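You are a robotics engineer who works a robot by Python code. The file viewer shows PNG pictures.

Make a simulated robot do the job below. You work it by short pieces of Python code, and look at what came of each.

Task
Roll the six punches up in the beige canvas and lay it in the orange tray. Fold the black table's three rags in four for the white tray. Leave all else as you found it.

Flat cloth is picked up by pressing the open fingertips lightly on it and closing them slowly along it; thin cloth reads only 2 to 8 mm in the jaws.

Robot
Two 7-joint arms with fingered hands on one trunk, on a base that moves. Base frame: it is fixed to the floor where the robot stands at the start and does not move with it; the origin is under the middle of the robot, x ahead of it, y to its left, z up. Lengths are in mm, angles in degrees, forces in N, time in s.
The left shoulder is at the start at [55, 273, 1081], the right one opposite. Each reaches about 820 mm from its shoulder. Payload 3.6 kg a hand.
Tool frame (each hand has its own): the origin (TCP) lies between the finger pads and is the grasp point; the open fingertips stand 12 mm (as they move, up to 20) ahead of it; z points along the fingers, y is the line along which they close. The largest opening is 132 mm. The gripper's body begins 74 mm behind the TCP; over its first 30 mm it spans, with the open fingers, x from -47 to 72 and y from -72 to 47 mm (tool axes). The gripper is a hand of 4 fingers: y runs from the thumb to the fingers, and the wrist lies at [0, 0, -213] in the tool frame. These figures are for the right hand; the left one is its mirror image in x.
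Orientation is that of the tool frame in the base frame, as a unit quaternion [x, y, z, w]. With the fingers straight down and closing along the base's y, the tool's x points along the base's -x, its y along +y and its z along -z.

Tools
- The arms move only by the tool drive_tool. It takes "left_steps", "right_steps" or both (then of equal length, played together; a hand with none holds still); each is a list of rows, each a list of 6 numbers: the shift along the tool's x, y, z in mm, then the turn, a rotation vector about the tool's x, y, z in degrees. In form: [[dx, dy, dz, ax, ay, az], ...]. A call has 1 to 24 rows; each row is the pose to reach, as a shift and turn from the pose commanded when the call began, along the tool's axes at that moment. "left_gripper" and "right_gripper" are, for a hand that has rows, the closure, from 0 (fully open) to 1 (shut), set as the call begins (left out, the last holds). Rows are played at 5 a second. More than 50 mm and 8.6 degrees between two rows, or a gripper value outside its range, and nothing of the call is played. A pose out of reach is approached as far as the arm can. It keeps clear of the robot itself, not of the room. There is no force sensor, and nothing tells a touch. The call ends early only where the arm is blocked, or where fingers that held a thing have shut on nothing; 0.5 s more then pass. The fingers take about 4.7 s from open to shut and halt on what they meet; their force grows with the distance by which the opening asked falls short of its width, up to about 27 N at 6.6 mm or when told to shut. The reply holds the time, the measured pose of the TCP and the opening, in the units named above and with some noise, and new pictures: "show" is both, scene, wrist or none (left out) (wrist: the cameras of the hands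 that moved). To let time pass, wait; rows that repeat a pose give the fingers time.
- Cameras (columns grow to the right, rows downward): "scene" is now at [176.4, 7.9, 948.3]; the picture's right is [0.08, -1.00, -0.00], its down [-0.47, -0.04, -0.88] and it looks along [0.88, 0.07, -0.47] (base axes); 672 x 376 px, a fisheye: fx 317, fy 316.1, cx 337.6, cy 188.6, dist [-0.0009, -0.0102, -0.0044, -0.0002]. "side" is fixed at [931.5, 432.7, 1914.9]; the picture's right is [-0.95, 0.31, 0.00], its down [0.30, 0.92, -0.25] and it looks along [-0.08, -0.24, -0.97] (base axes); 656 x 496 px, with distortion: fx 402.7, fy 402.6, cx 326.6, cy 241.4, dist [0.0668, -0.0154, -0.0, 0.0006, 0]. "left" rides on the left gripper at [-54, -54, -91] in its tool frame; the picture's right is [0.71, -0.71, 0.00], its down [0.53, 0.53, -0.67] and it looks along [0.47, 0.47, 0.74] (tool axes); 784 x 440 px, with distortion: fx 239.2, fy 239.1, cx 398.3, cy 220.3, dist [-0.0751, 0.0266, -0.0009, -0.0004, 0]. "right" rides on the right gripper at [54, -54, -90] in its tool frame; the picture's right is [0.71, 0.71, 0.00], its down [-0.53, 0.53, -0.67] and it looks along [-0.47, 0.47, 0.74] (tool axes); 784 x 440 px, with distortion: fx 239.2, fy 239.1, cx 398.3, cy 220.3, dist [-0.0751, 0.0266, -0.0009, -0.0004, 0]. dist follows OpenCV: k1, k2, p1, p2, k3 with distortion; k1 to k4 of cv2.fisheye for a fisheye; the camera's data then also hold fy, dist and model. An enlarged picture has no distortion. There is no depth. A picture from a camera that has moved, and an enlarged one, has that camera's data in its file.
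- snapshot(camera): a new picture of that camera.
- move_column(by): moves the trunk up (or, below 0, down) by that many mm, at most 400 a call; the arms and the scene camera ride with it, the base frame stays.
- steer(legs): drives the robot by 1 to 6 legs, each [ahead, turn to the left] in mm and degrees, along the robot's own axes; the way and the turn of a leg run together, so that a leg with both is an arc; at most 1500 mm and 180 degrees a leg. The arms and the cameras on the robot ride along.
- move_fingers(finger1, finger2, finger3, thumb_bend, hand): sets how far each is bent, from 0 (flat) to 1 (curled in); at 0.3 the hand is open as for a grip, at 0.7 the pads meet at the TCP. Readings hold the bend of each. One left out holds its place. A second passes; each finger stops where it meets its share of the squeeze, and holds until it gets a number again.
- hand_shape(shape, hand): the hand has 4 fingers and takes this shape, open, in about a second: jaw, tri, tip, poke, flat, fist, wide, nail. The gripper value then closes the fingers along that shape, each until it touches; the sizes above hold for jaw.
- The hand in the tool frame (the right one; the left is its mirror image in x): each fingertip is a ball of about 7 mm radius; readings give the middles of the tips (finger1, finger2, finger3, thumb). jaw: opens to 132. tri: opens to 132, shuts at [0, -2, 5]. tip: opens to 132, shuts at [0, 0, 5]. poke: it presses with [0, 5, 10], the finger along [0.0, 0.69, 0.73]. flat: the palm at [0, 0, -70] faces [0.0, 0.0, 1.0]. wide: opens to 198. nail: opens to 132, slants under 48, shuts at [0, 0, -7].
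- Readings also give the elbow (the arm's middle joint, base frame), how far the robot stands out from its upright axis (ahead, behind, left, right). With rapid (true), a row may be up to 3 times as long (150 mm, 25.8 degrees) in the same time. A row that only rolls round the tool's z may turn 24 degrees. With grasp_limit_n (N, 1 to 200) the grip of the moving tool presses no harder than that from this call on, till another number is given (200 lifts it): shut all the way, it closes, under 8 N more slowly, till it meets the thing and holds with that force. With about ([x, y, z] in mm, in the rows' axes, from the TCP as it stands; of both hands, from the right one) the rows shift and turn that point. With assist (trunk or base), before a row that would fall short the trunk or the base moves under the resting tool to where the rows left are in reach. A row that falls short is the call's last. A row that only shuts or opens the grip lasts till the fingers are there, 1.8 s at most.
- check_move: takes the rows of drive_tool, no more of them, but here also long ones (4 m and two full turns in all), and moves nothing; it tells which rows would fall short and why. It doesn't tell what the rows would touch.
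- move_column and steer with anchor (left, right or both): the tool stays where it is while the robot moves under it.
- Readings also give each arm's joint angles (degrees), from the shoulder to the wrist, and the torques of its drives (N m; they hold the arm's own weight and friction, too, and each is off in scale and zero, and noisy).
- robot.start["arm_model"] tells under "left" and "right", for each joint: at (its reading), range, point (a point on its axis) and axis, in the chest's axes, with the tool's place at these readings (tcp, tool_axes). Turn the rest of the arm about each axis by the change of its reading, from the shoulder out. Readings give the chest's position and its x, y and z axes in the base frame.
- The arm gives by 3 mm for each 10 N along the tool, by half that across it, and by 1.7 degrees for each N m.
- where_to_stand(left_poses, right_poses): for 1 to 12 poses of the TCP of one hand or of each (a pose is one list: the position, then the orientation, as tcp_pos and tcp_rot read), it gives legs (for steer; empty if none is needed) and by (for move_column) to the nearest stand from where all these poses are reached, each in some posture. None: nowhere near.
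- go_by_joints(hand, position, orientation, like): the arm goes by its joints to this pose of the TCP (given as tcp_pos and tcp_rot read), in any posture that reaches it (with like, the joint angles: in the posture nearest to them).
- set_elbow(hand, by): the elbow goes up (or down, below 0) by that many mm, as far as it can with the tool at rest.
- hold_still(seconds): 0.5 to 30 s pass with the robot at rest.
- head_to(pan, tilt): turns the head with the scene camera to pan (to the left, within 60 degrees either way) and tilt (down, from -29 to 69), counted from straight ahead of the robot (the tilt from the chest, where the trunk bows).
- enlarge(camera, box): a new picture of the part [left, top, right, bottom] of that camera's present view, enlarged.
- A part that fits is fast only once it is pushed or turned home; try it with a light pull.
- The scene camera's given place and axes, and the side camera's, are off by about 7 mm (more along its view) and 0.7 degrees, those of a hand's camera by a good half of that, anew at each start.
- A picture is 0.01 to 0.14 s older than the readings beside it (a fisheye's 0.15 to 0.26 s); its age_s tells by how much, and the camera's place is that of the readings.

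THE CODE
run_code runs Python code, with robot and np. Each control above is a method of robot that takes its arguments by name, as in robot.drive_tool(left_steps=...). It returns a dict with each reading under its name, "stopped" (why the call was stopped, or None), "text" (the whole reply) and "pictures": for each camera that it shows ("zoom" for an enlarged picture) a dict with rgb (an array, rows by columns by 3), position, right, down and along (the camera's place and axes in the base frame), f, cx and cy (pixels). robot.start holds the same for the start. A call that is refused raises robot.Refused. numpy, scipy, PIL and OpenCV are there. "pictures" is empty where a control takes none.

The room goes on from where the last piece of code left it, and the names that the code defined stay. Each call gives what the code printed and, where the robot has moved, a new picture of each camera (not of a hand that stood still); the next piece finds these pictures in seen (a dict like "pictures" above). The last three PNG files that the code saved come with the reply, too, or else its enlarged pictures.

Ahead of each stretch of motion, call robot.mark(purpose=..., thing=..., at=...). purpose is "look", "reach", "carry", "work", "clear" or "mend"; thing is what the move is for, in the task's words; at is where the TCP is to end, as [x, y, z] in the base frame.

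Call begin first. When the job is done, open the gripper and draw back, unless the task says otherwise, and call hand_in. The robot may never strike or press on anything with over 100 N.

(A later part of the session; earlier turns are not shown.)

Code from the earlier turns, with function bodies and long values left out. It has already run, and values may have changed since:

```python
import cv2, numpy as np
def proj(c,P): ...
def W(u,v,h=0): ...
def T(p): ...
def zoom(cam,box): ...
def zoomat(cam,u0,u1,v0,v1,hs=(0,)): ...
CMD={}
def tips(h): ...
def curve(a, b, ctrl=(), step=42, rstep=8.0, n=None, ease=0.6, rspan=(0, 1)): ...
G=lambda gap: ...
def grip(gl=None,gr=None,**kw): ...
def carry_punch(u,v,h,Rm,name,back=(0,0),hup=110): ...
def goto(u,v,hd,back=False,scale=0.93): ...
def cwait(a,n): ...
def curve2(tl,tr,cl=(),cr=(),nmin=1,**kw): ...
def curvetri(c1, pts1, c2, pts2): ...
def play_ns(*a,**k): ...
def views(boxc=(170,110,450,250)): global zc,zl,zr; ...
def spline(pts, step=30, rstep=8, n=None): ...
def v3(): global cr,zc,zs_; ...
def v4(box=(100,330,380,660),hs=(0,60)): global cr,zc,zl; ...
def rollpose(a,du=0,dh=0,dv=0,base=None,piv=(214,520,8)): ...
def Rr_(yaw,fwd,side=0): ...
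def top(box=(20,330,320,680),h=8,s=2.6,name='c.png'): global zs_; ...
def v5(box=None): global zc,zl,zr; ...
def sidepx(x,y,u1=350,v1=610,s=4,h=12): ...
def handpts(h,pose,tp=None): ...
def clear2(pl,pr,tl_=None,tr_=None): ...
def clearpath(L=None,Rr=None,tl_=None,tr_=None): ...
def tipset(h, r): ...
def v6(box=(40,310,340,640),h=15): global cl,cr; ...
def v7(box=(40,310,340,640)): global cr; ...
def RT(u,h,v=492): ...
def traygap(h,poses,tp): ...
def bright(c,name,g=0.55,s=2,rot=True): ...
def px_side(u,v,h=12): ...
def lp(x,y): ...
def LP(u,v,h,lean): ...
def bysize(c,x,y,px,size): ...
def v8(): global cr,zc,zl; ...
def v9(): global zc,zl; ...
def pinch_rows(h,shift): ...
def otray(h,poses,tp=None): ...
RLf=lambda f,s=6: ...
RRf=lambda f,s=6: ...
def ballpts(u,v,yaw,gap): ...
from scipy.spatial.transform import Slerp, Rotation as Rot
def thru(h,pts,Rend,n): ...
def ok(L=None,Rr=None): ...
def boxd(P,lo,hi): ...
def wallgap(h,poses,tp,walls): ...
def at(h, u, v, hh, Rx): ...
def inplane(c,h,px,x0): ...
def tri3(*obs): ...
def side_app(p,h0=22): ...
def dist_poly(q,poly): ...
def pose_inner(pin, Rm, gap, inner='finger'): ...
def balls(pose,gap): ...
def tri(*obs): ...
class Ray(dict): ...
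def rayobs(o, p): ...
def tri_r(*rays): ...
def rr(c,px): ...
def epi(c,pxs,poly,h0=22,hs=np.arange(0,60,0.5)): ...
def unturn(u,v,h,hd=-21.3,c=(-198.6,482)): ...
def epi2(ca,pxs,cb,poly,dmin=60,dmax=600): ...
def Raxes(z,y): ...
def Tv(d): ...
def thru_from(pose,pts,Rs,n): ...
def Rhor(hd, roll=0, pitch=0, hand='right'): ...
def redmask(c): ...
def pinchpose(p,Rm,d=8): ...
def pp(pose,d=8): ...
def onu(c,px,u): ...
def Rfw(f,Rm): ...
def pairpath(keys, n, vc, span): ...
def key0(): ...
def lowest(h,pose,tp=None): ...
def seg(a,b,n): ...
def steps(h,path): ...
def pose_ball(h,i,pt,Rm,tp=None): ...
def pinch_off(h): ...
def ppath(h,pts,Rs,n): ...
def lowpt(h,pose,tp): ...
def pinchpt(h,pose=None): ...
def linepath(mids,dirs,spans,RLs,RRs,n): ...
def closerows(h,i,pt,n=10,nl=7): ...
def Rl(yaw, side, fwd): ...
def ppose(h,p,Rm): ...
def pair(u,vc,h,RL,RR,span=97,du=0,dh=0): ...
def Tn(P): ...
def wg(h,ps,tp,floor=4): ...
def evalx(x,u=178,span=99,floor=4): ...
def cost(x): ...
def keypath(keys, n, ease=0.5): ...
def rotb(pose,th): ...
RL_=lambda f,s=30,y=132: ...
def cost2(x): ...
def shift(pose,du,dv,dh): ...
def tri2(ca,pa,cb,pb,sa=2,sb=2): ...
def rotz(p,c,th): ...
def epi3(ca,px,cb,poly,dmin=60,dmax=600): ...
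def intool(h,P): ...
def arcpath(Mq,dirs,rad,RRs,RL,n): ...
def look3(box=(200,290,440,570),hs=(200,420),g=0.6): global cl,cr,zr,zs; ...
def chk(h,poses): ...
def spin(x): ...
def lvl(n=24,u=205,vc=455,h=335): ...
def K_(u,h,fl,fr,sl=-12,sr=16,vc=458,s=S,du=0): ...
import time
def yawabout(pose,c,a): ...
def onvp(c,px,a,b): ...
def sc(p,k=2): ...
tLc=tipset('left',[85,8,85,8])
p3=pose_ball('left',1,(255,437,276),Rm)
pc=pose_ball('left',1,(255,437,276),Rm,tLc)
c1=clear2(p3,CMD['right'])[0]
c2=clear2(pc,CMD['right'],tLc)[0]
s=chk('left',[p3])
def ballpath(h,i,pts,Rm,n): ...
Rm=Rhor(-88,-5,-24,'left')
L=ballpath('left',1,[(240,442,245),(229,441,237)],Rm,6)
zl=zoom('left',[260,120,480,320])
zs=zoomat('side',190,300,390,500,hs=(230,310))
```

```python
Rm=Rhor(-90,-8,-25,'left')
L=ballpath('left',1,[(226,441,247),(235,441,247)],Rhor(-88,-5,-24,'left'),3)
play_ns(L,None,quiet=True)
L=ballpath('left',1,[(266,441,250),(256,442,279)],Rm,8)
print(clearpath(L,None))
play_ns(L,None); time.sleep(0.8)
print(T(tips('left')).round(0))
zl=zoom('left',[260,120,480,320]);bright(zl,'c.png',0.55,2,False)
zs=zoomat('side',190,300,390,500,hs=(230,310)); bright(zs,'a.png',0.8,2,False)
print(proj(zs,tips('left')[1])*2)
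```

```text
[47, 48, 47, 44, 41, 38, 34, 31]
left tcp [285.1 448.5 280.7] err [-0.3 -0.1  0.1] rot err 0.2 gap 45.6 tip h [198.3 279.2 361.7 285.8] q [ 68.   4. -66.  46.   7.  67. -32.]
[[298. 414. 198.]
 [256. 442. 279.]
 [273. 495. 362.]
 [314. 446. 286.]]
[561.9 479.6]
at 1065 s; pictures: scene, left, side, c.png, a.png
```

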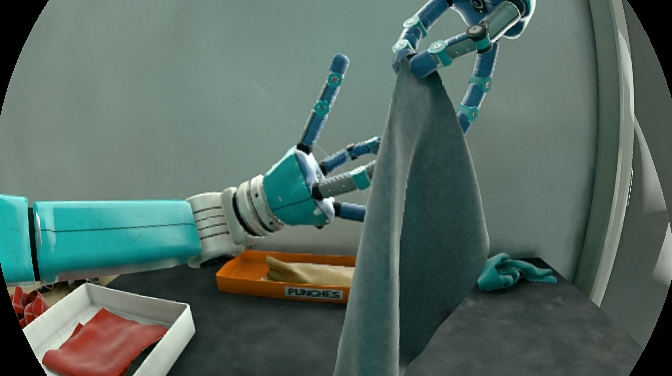

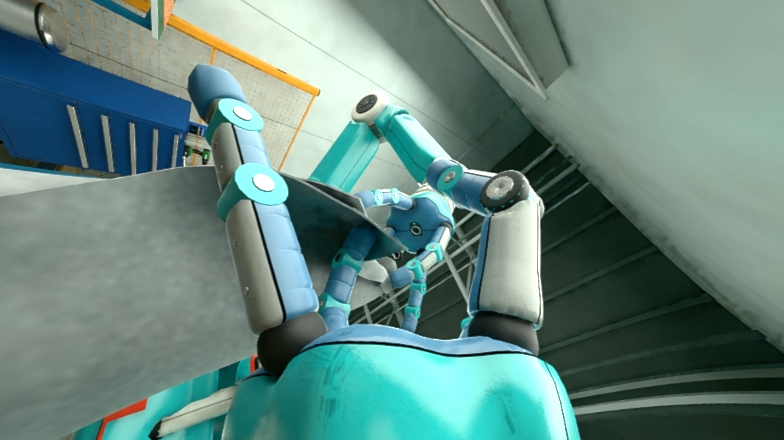

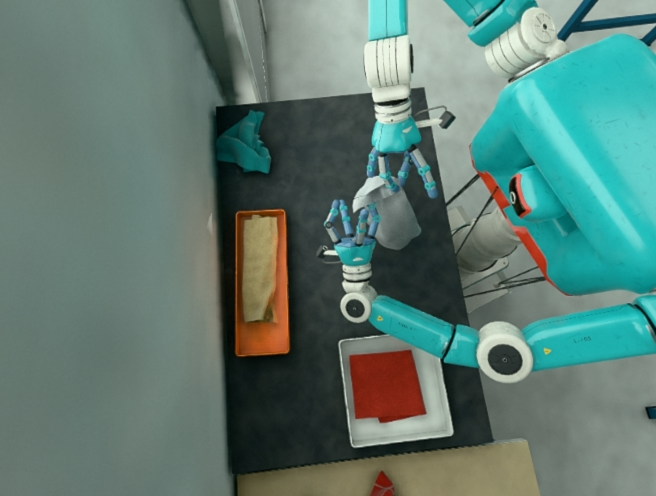

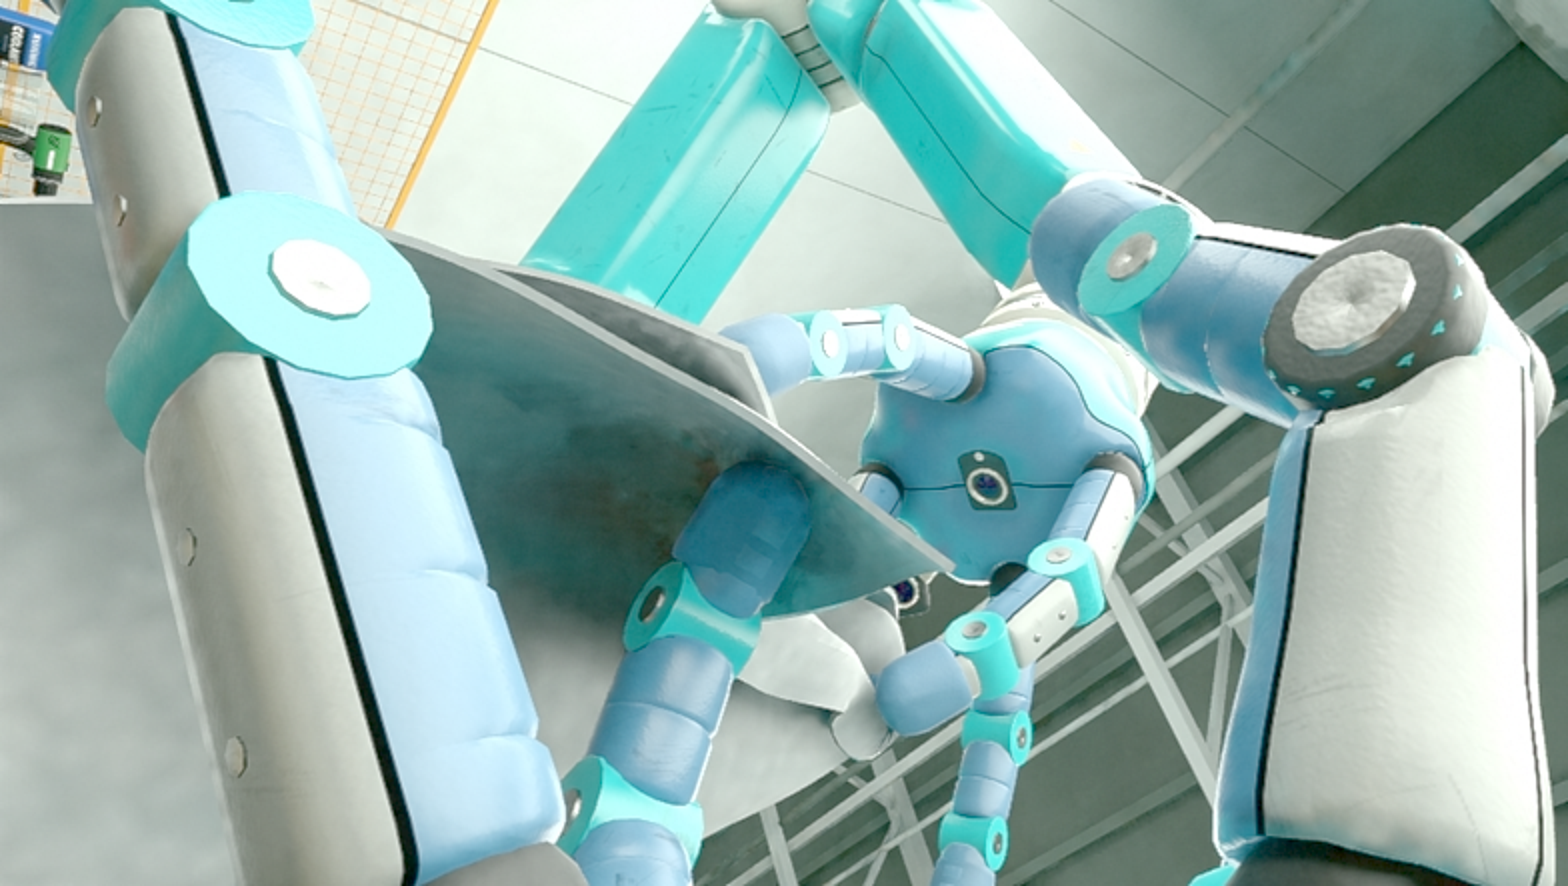

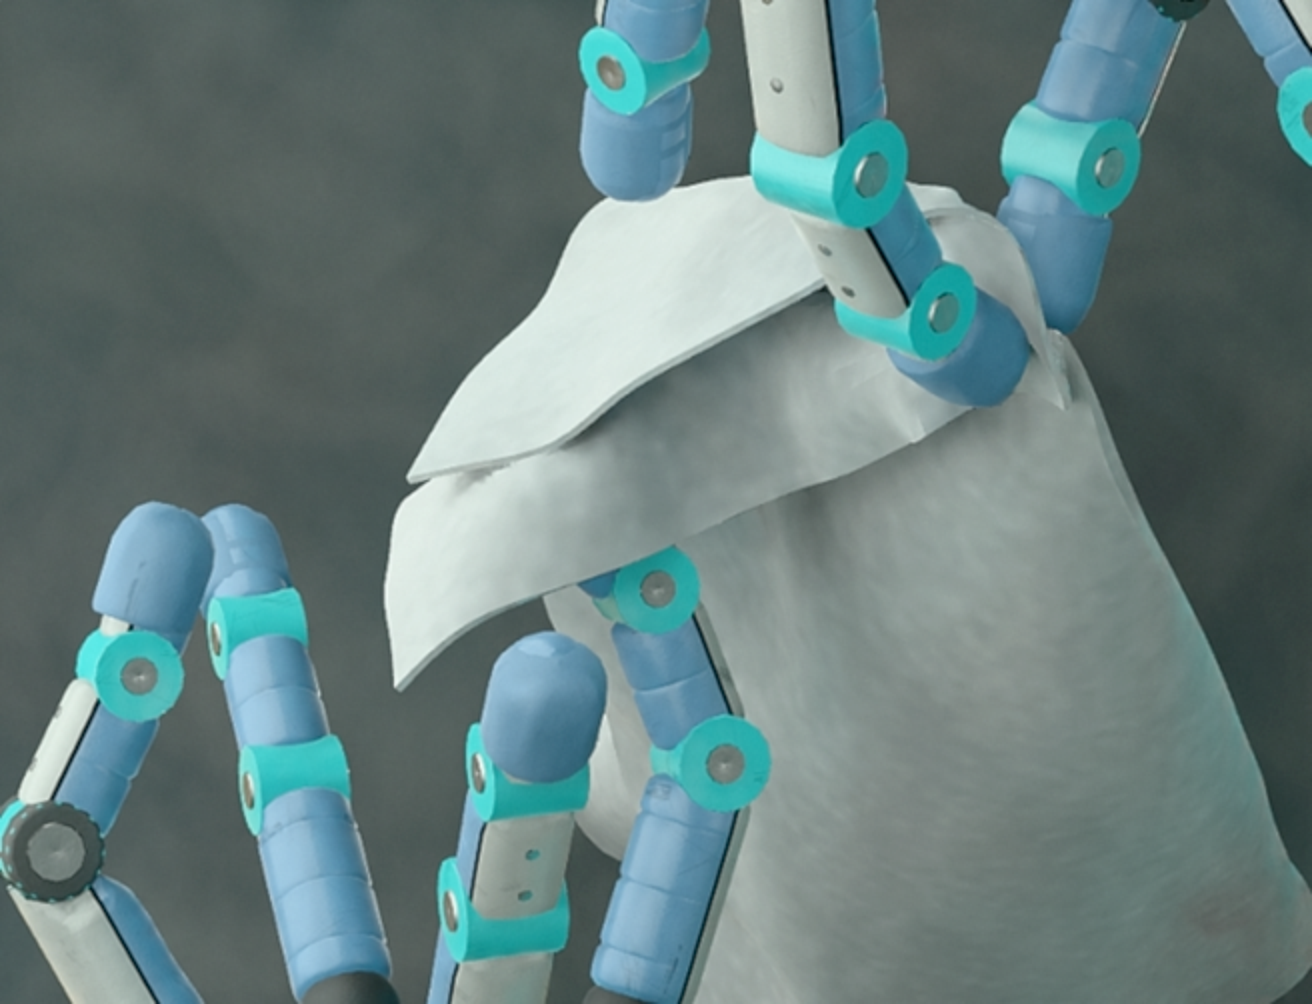

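```python
print('top',tri2(zl,(745,348),zs,(408,481)))
print('bot',tri2(zl,(953,568),zs,(398,692)))
print('top long'); epi2(zs,sc([(440,420),(480,360),(540,300)]),zl,sc([(745,348),(620,300),(500,265),(390,230)]),700,1100)
print('bot long'); epi2(zs,sc([(386,600),(395,520),(420,487)]),zl,sc([(953,568),(860,490),(770,425),(650,355),(500,272),(390,232)]),700,1100)
print('bot hem'); epi2(zs,sc([(450,640),(520,603),(580,582)]),zl,sc([(953,568),(880,590),(820,610),(765,617)]),700,1100)
print(T(tips('left')).round(0))
```

```text
top (array([277.4, 434.4, 265.5]), [0.4, 0.4])
bot (array([284.7, 470.2, 275.9]), [1.2, 1.2])
top long
(220.0, 210.0) 0.3 [269.8 421.8 255.9]
(240.0, 180.0) 0.0 [262.8 413.8 258.8]
(270.0, 150.0) 3.1 [249.2 396.7 237.6]
bot long
(193.0, 300.0) 0.1 [282.5 452.4 263.3]
(197.5, 260.0) 0.1 [276.9 431.9 240.7]
(210.0, 243.5) 0.0 [272.9 428.5 245.1]
bot hem
(225.0, 320.0) 0.4 [275.6 464.9 279.1]
(260.0, 301.5) 0.3 [264.8 460.8 280.8]
(290.0, 291.0) 0.3 [255.1 457.5 278. ]
[[298. 414. 198.]
 [256. 442. 279.]
 [273. 495. 362.]
 [314. 446. 286.]]
at 1065 s; pictures: none, as the robot has not moved
```

```python
L=ballpath('left',1,[(255,424,271)],Rhor(-87,-8,-22,'left'),5)
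print(clearpath(L,None),chk('left',L))
play_ns(L,None); time.sleep(0.8)
print(T(tips('left')).round(0))
zl=zoom('left',[260,120,480,320]);bright(zl,'c.png',0.55,2,False)
zs=zoomat('side',190,300,390,500,hs=(230,310)); bright(zs,'a.png',0.8,2,False)
print(proj(zs,tips('left')[1])*2)
```

```text
[29, 27, 25, 24, 23] every row is in reach
left tcp [284.3 431.7 272.3] err [ 0.3 -0.4 -0.6] rot err 0.1 gap 45.6 tip h [188.2 270.4 355.6 277.2] q [ 67.   6. -66.  51.   6.  59. -34.]
[[298. 403. 188.]
 [255. 424. 270.]
 [269. 473. 356.]
 [313. 430. 277.]]
[543.3 386.3]
at 1067 s; pictures: scene, left, side, c.png, a.png
```

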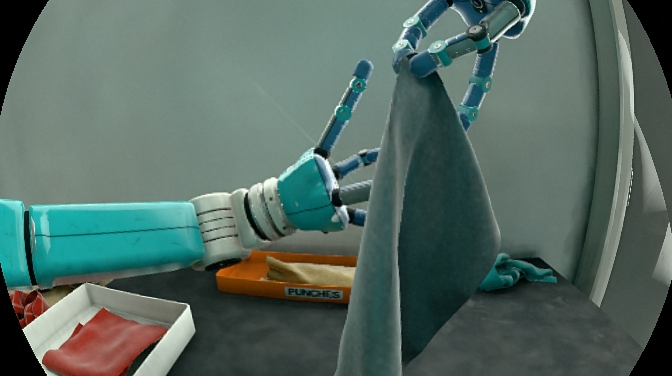

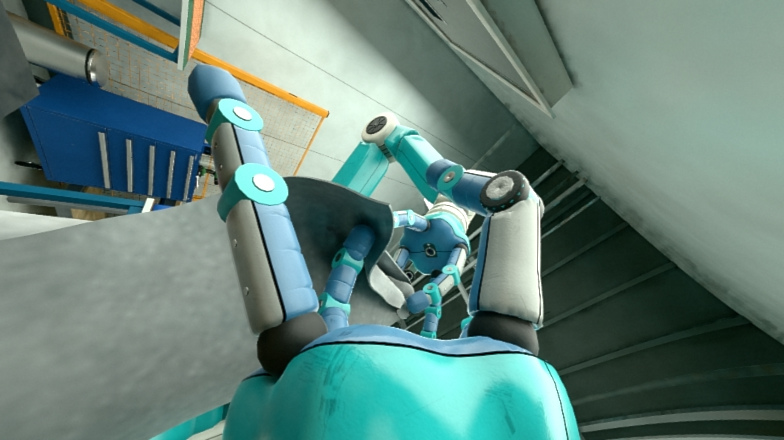

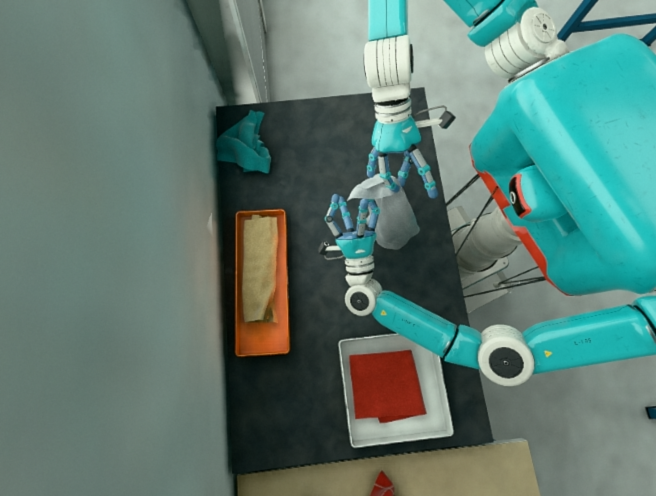

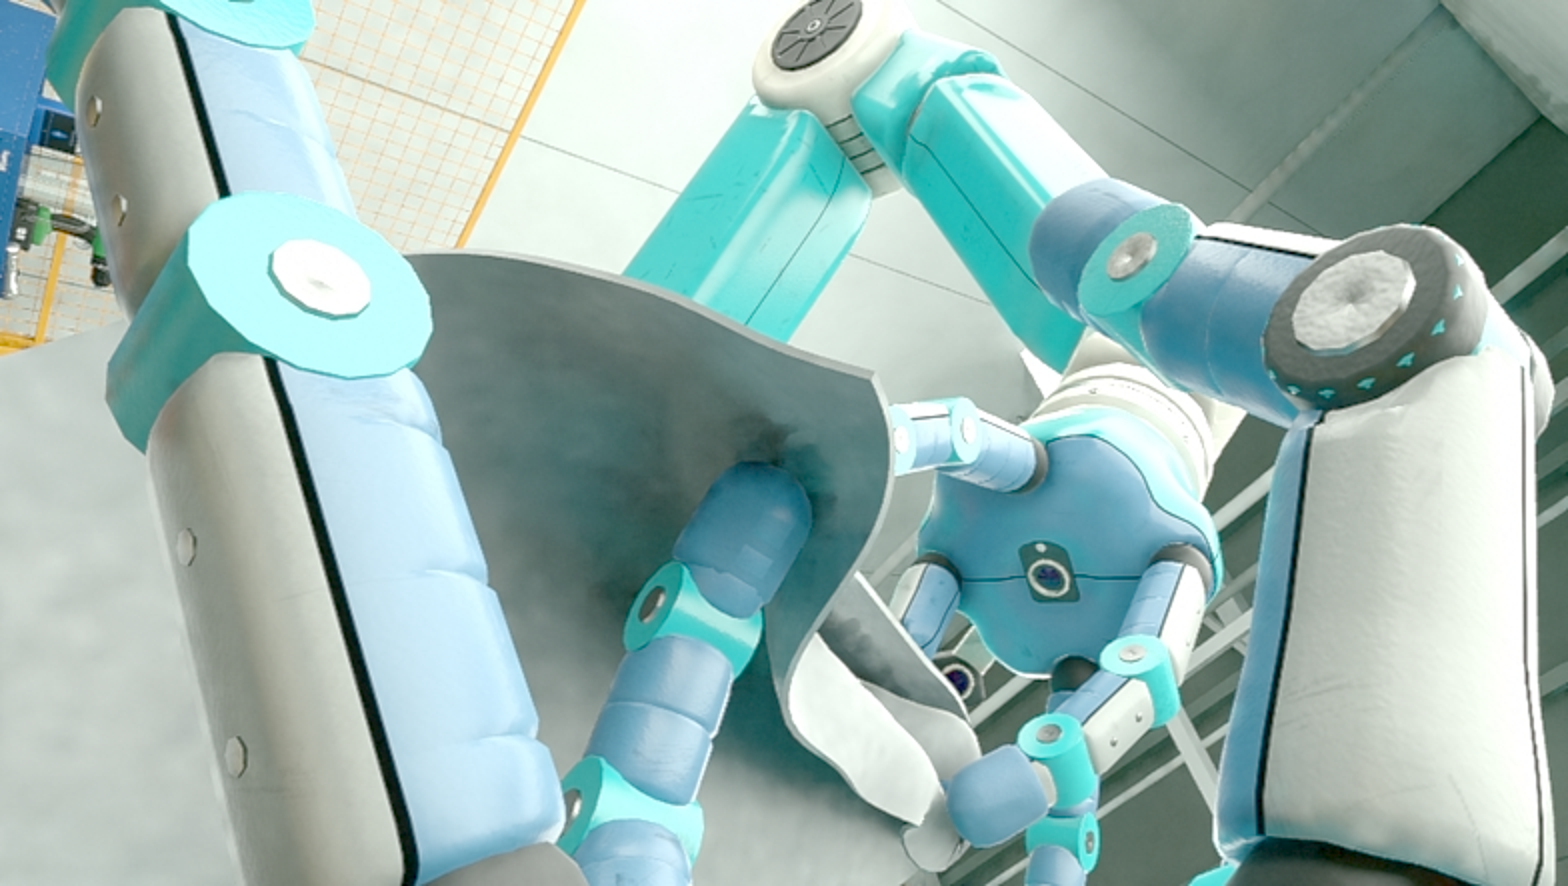

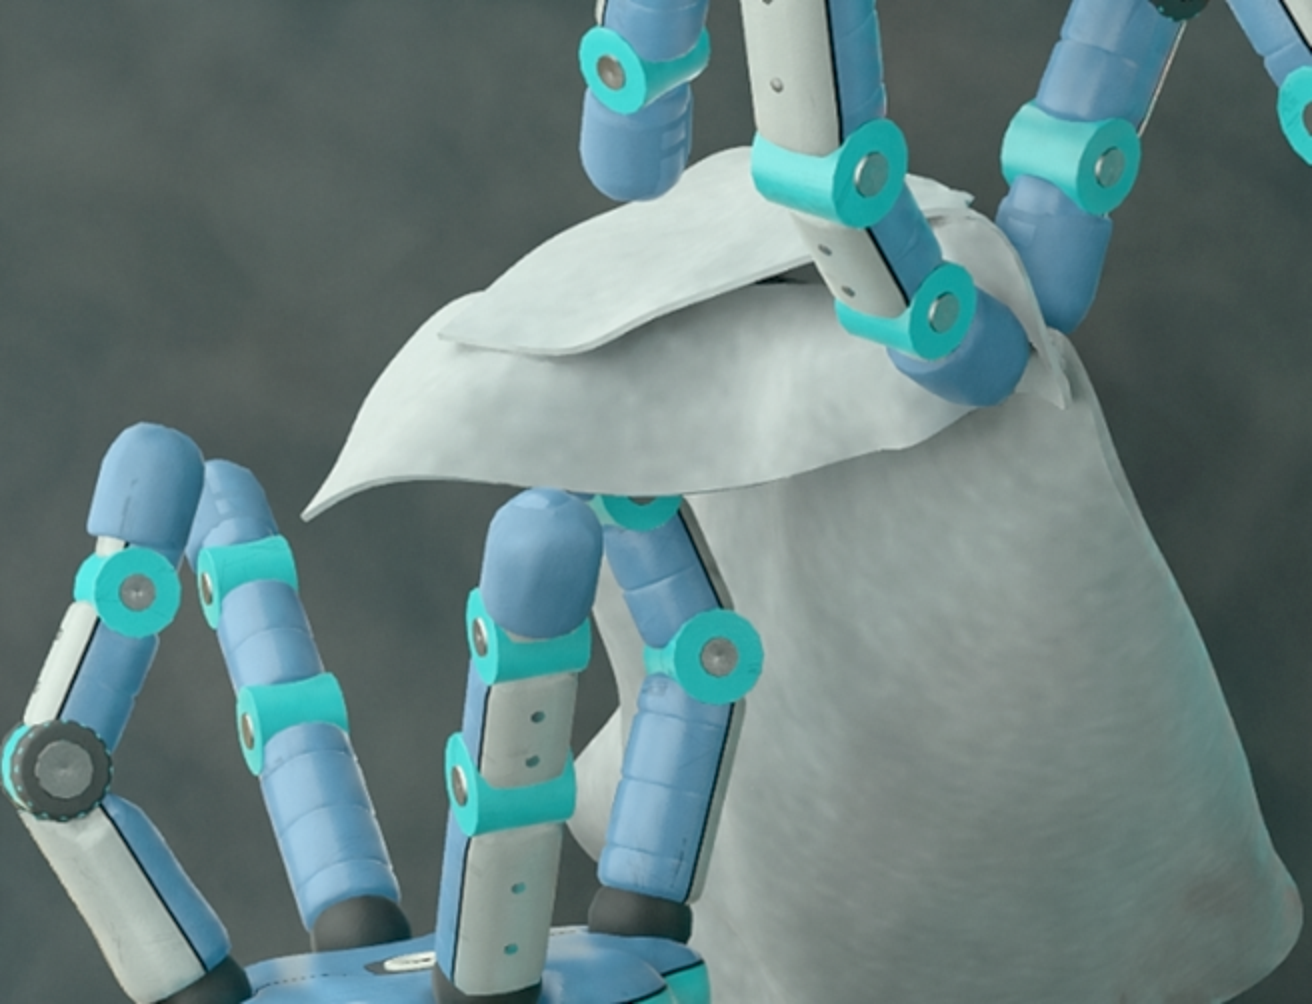

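```python
L=ballpath('left',1,[(254,446,268),(230,444,243)],Rhor(-88,-5,-24,'left'),7)
print(clearpath(L,None),chk('left',L))
play_ns(L,None); time.sleep(1.0)
print(T(tips('left')).round(0))
zl=zoom('left',[260,120,480,320]);bright(zl,'c.png',0.55,2,False)
zs=zoomat('side',190,300,390,500,hs=(230,310)); bright(zs,'a.png',0.8,2,False)
print(proj(zs,tips('left')[1])*2)
```

```text
[27, 32, 37, 42, 44, 45, 46] every row is in reach
left tcp [258.8 450.4 243.6] err [-0.6 -0.6  0.3] rot err 0.4 gap 45.6 tip h [159.9 243.4 326.2 247.2] q [ 62.   9. -69.  57.   8.  60. -35.]
[[268. 418. 160.]
 [229. 443. 243.]
 [249. 495. 326.]
 [288. 448. 247.]]
[707.2 552. ]
at 1070 s; pictures: scene, left, side, c.png, a.png
```

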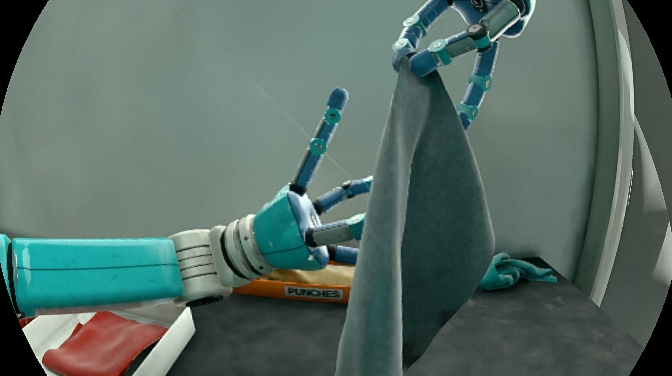

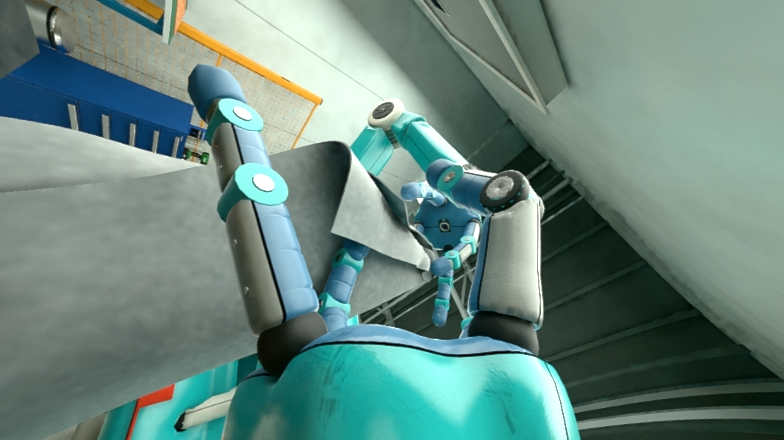

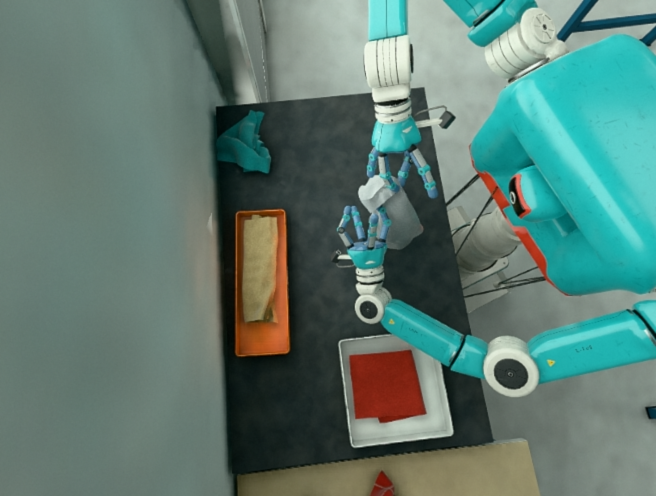

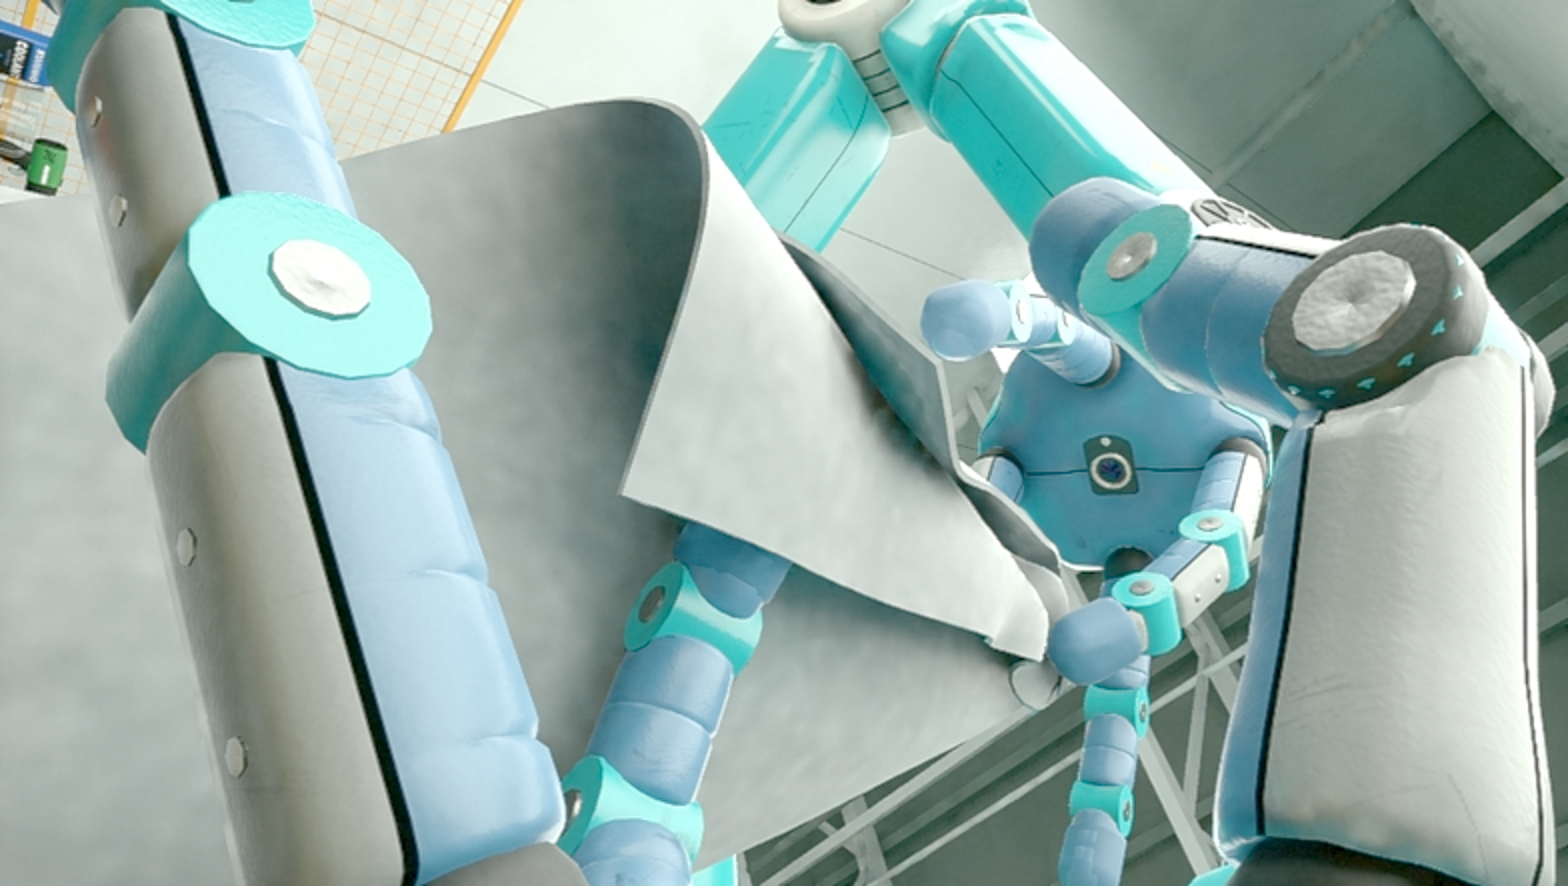

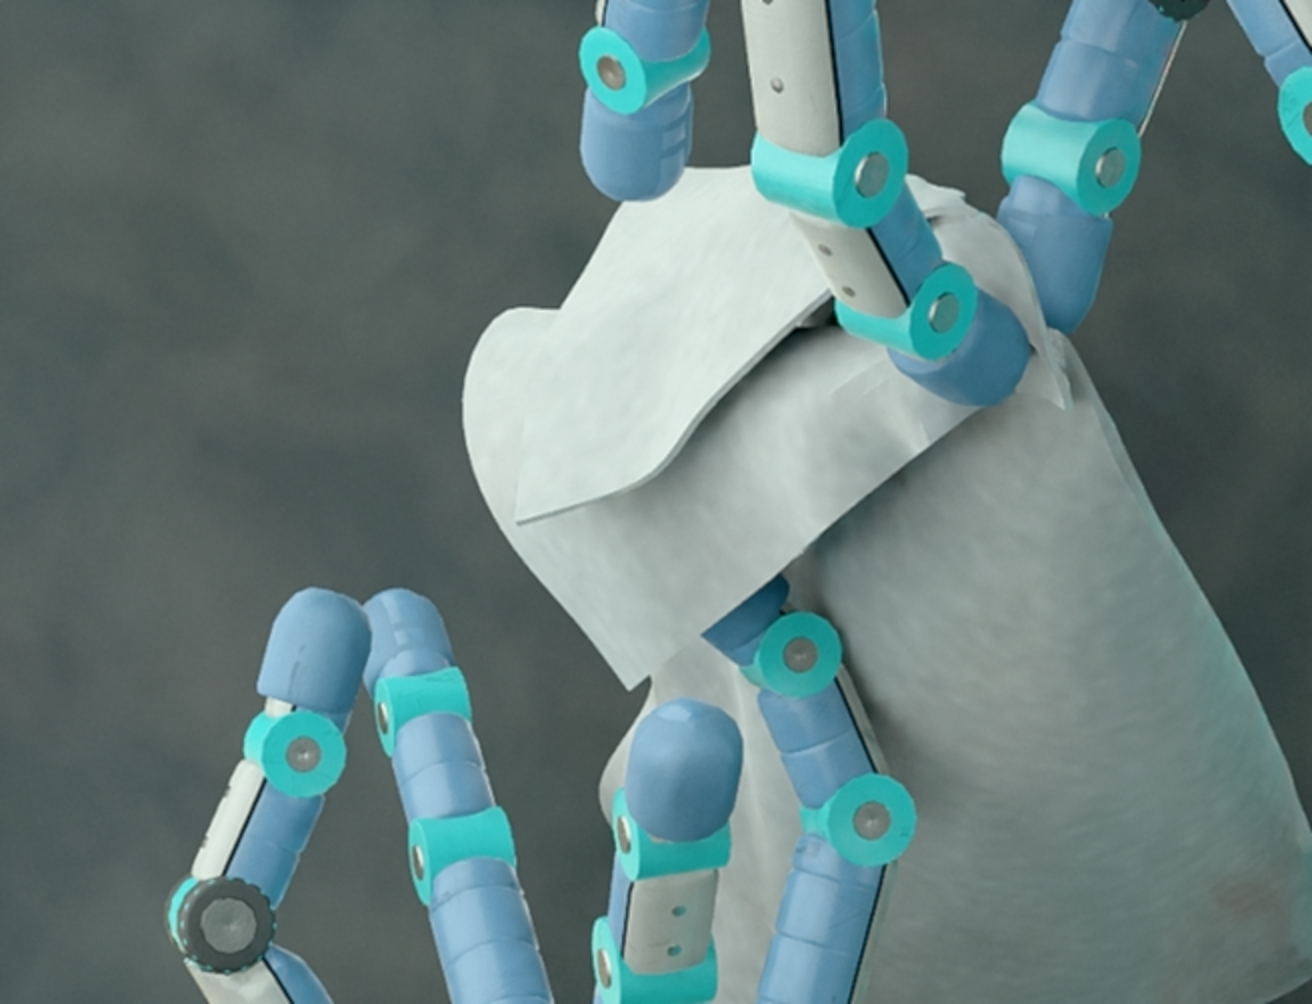

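```python
print('top',tri2(zl,(940,362),zs,(516,524)),'bot',tri2(zl,(621,493),zs,(630,690)))
zr=zoom('right',[330,160,450,270]); bright(zr,'a.png',0.6,2,False)
zh=zoomat('scene',170,230,410,480,hs=(290,375)); bright(zh,'b.png',0.55,2,False)
zl2=zoom('left',[385,215,465,295]);bright(zl2,'c.png',0.8,2,False)
```

```text
top (array([260. , 439. , 253.5]), [0.1, 0.1]) bot (array([240.5, 454.3, 214. ]), [0.9, 0.9])
at 1070 s; pictures: a.png, b.png, c.png
```

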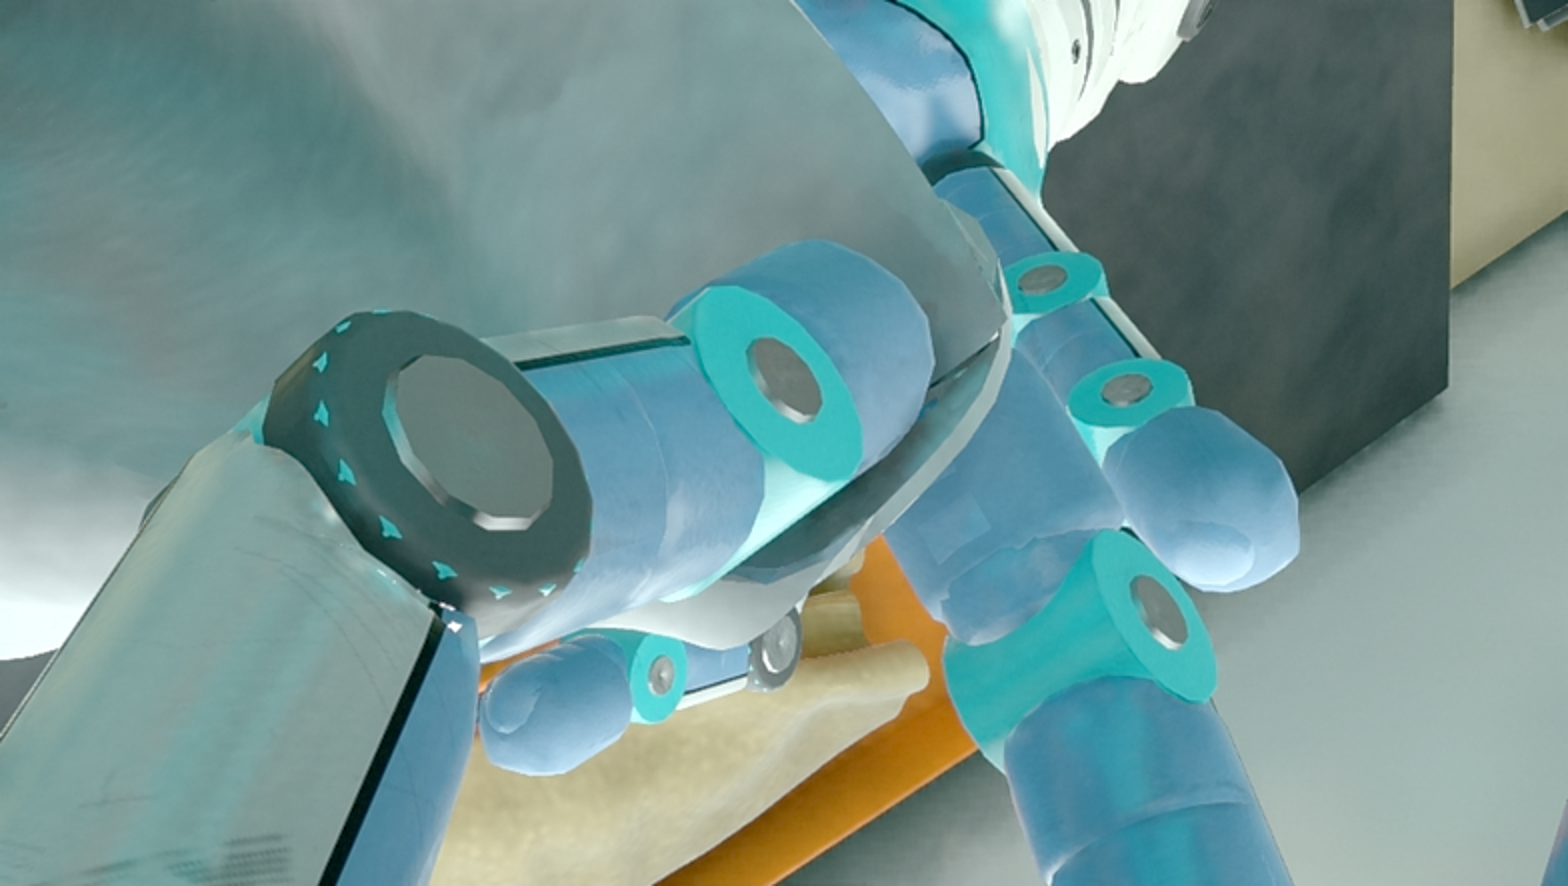

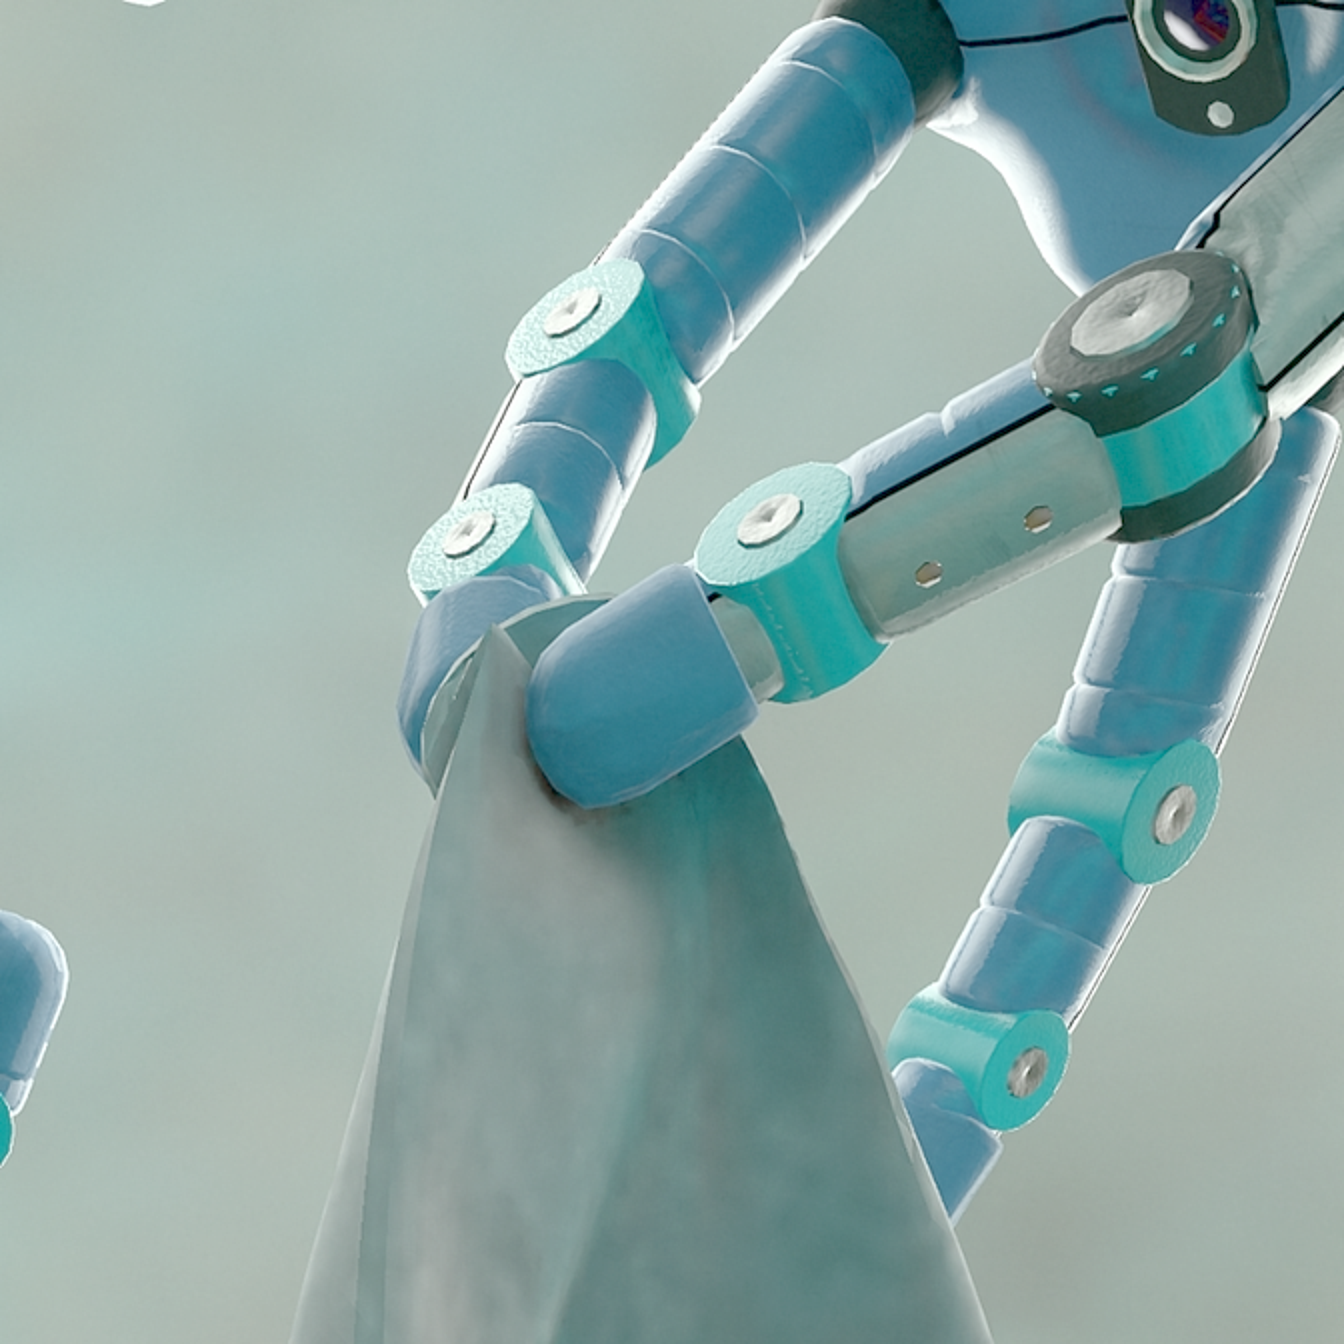

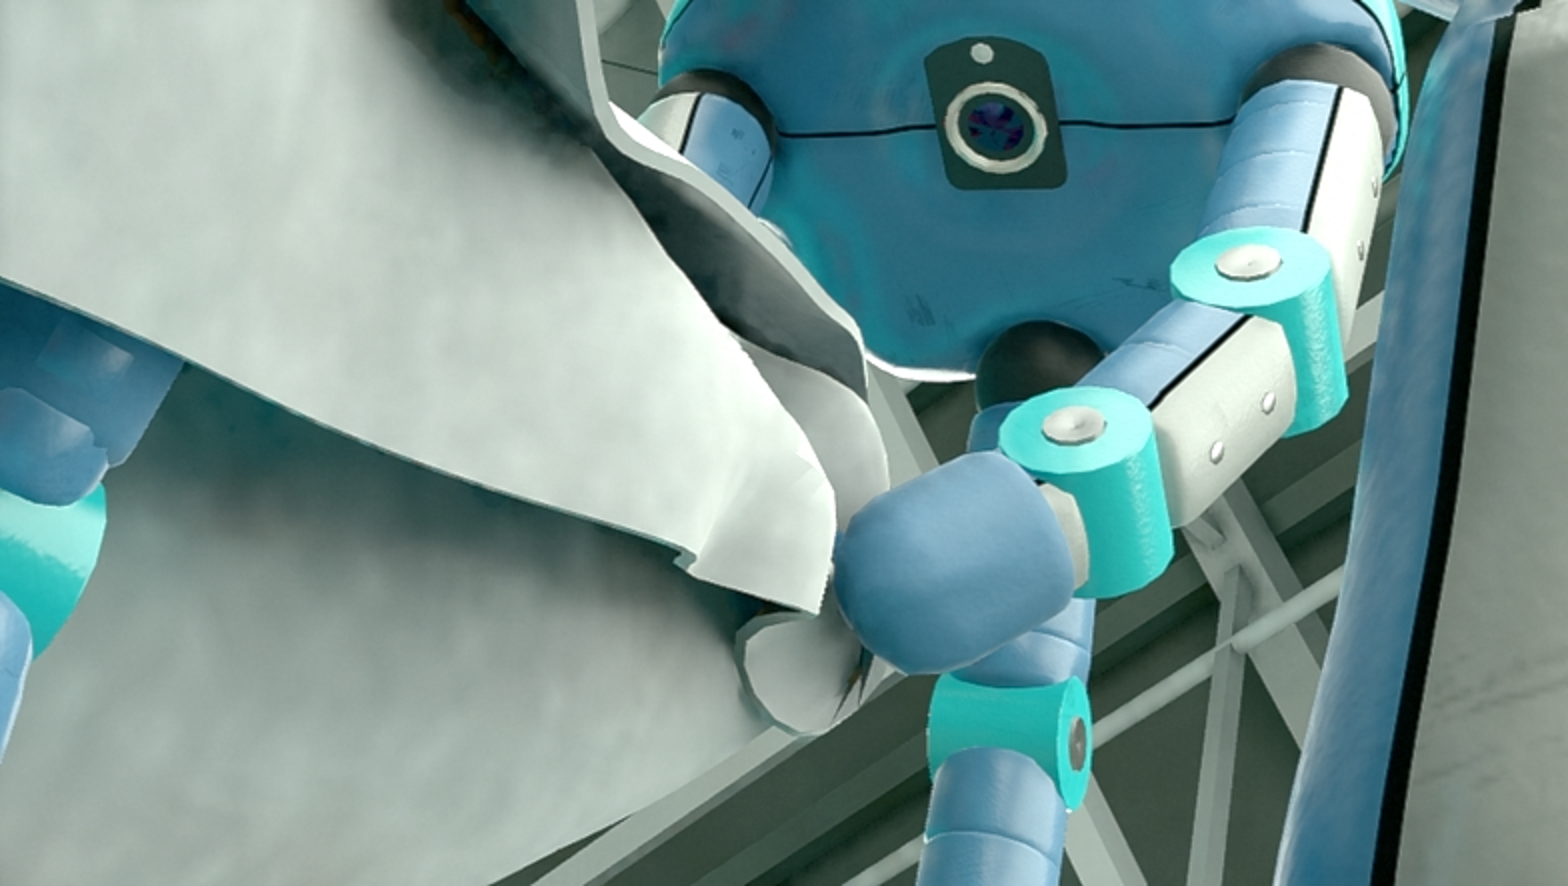

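```python
Rm=Rhor(-90,3,-26,'left')
L=ballpath('left',1,[(226,436,262),(233,431,270)],Rm,5)
pc=pose_ball('left',1,(233,431,270),Rm,tLc)
c=clearpath(L,None);c2=clear2(pc,CMD['right'],tLc);print(c,c2,chk('left',L+[pc]))
if min(c)>12:
    play_ns(L,None); time.sleep(0.8)
    print(T(tips('left')).round(0))
    zl=zoom('left',[260,120,480,320]);bright(zl,'c.png',0.55,2,False)
    zs=zoomat('side',190,300,390,500,hs=(230,310)); bright(zs,'a.png',0.8,2,False)
    print(proj(zs,tips('left')[1])*2)
```

```text
[43, 40, 37, 30, 25] (np.float64(20.79380943662661), array([245., 474., 343.]), array([226., 453., 367.])) every row is in reach
left tcp [262.2 435.4 266.4] err [-0.4  0.2  0.1] rot err 0.3 gap 45.6 tip h [183.8 270.2 347.3 266.5] q [ 65.   6. -69.  54.  11.  62. -26.]
[[258. 400. 184.]
 [233. 431. 270.]
 [268. 484. 347.]
 [291. 430. 267.]]
[698.3 419.3]
at 1073 s; pictures: scene, left, side, c.png, a.png
```

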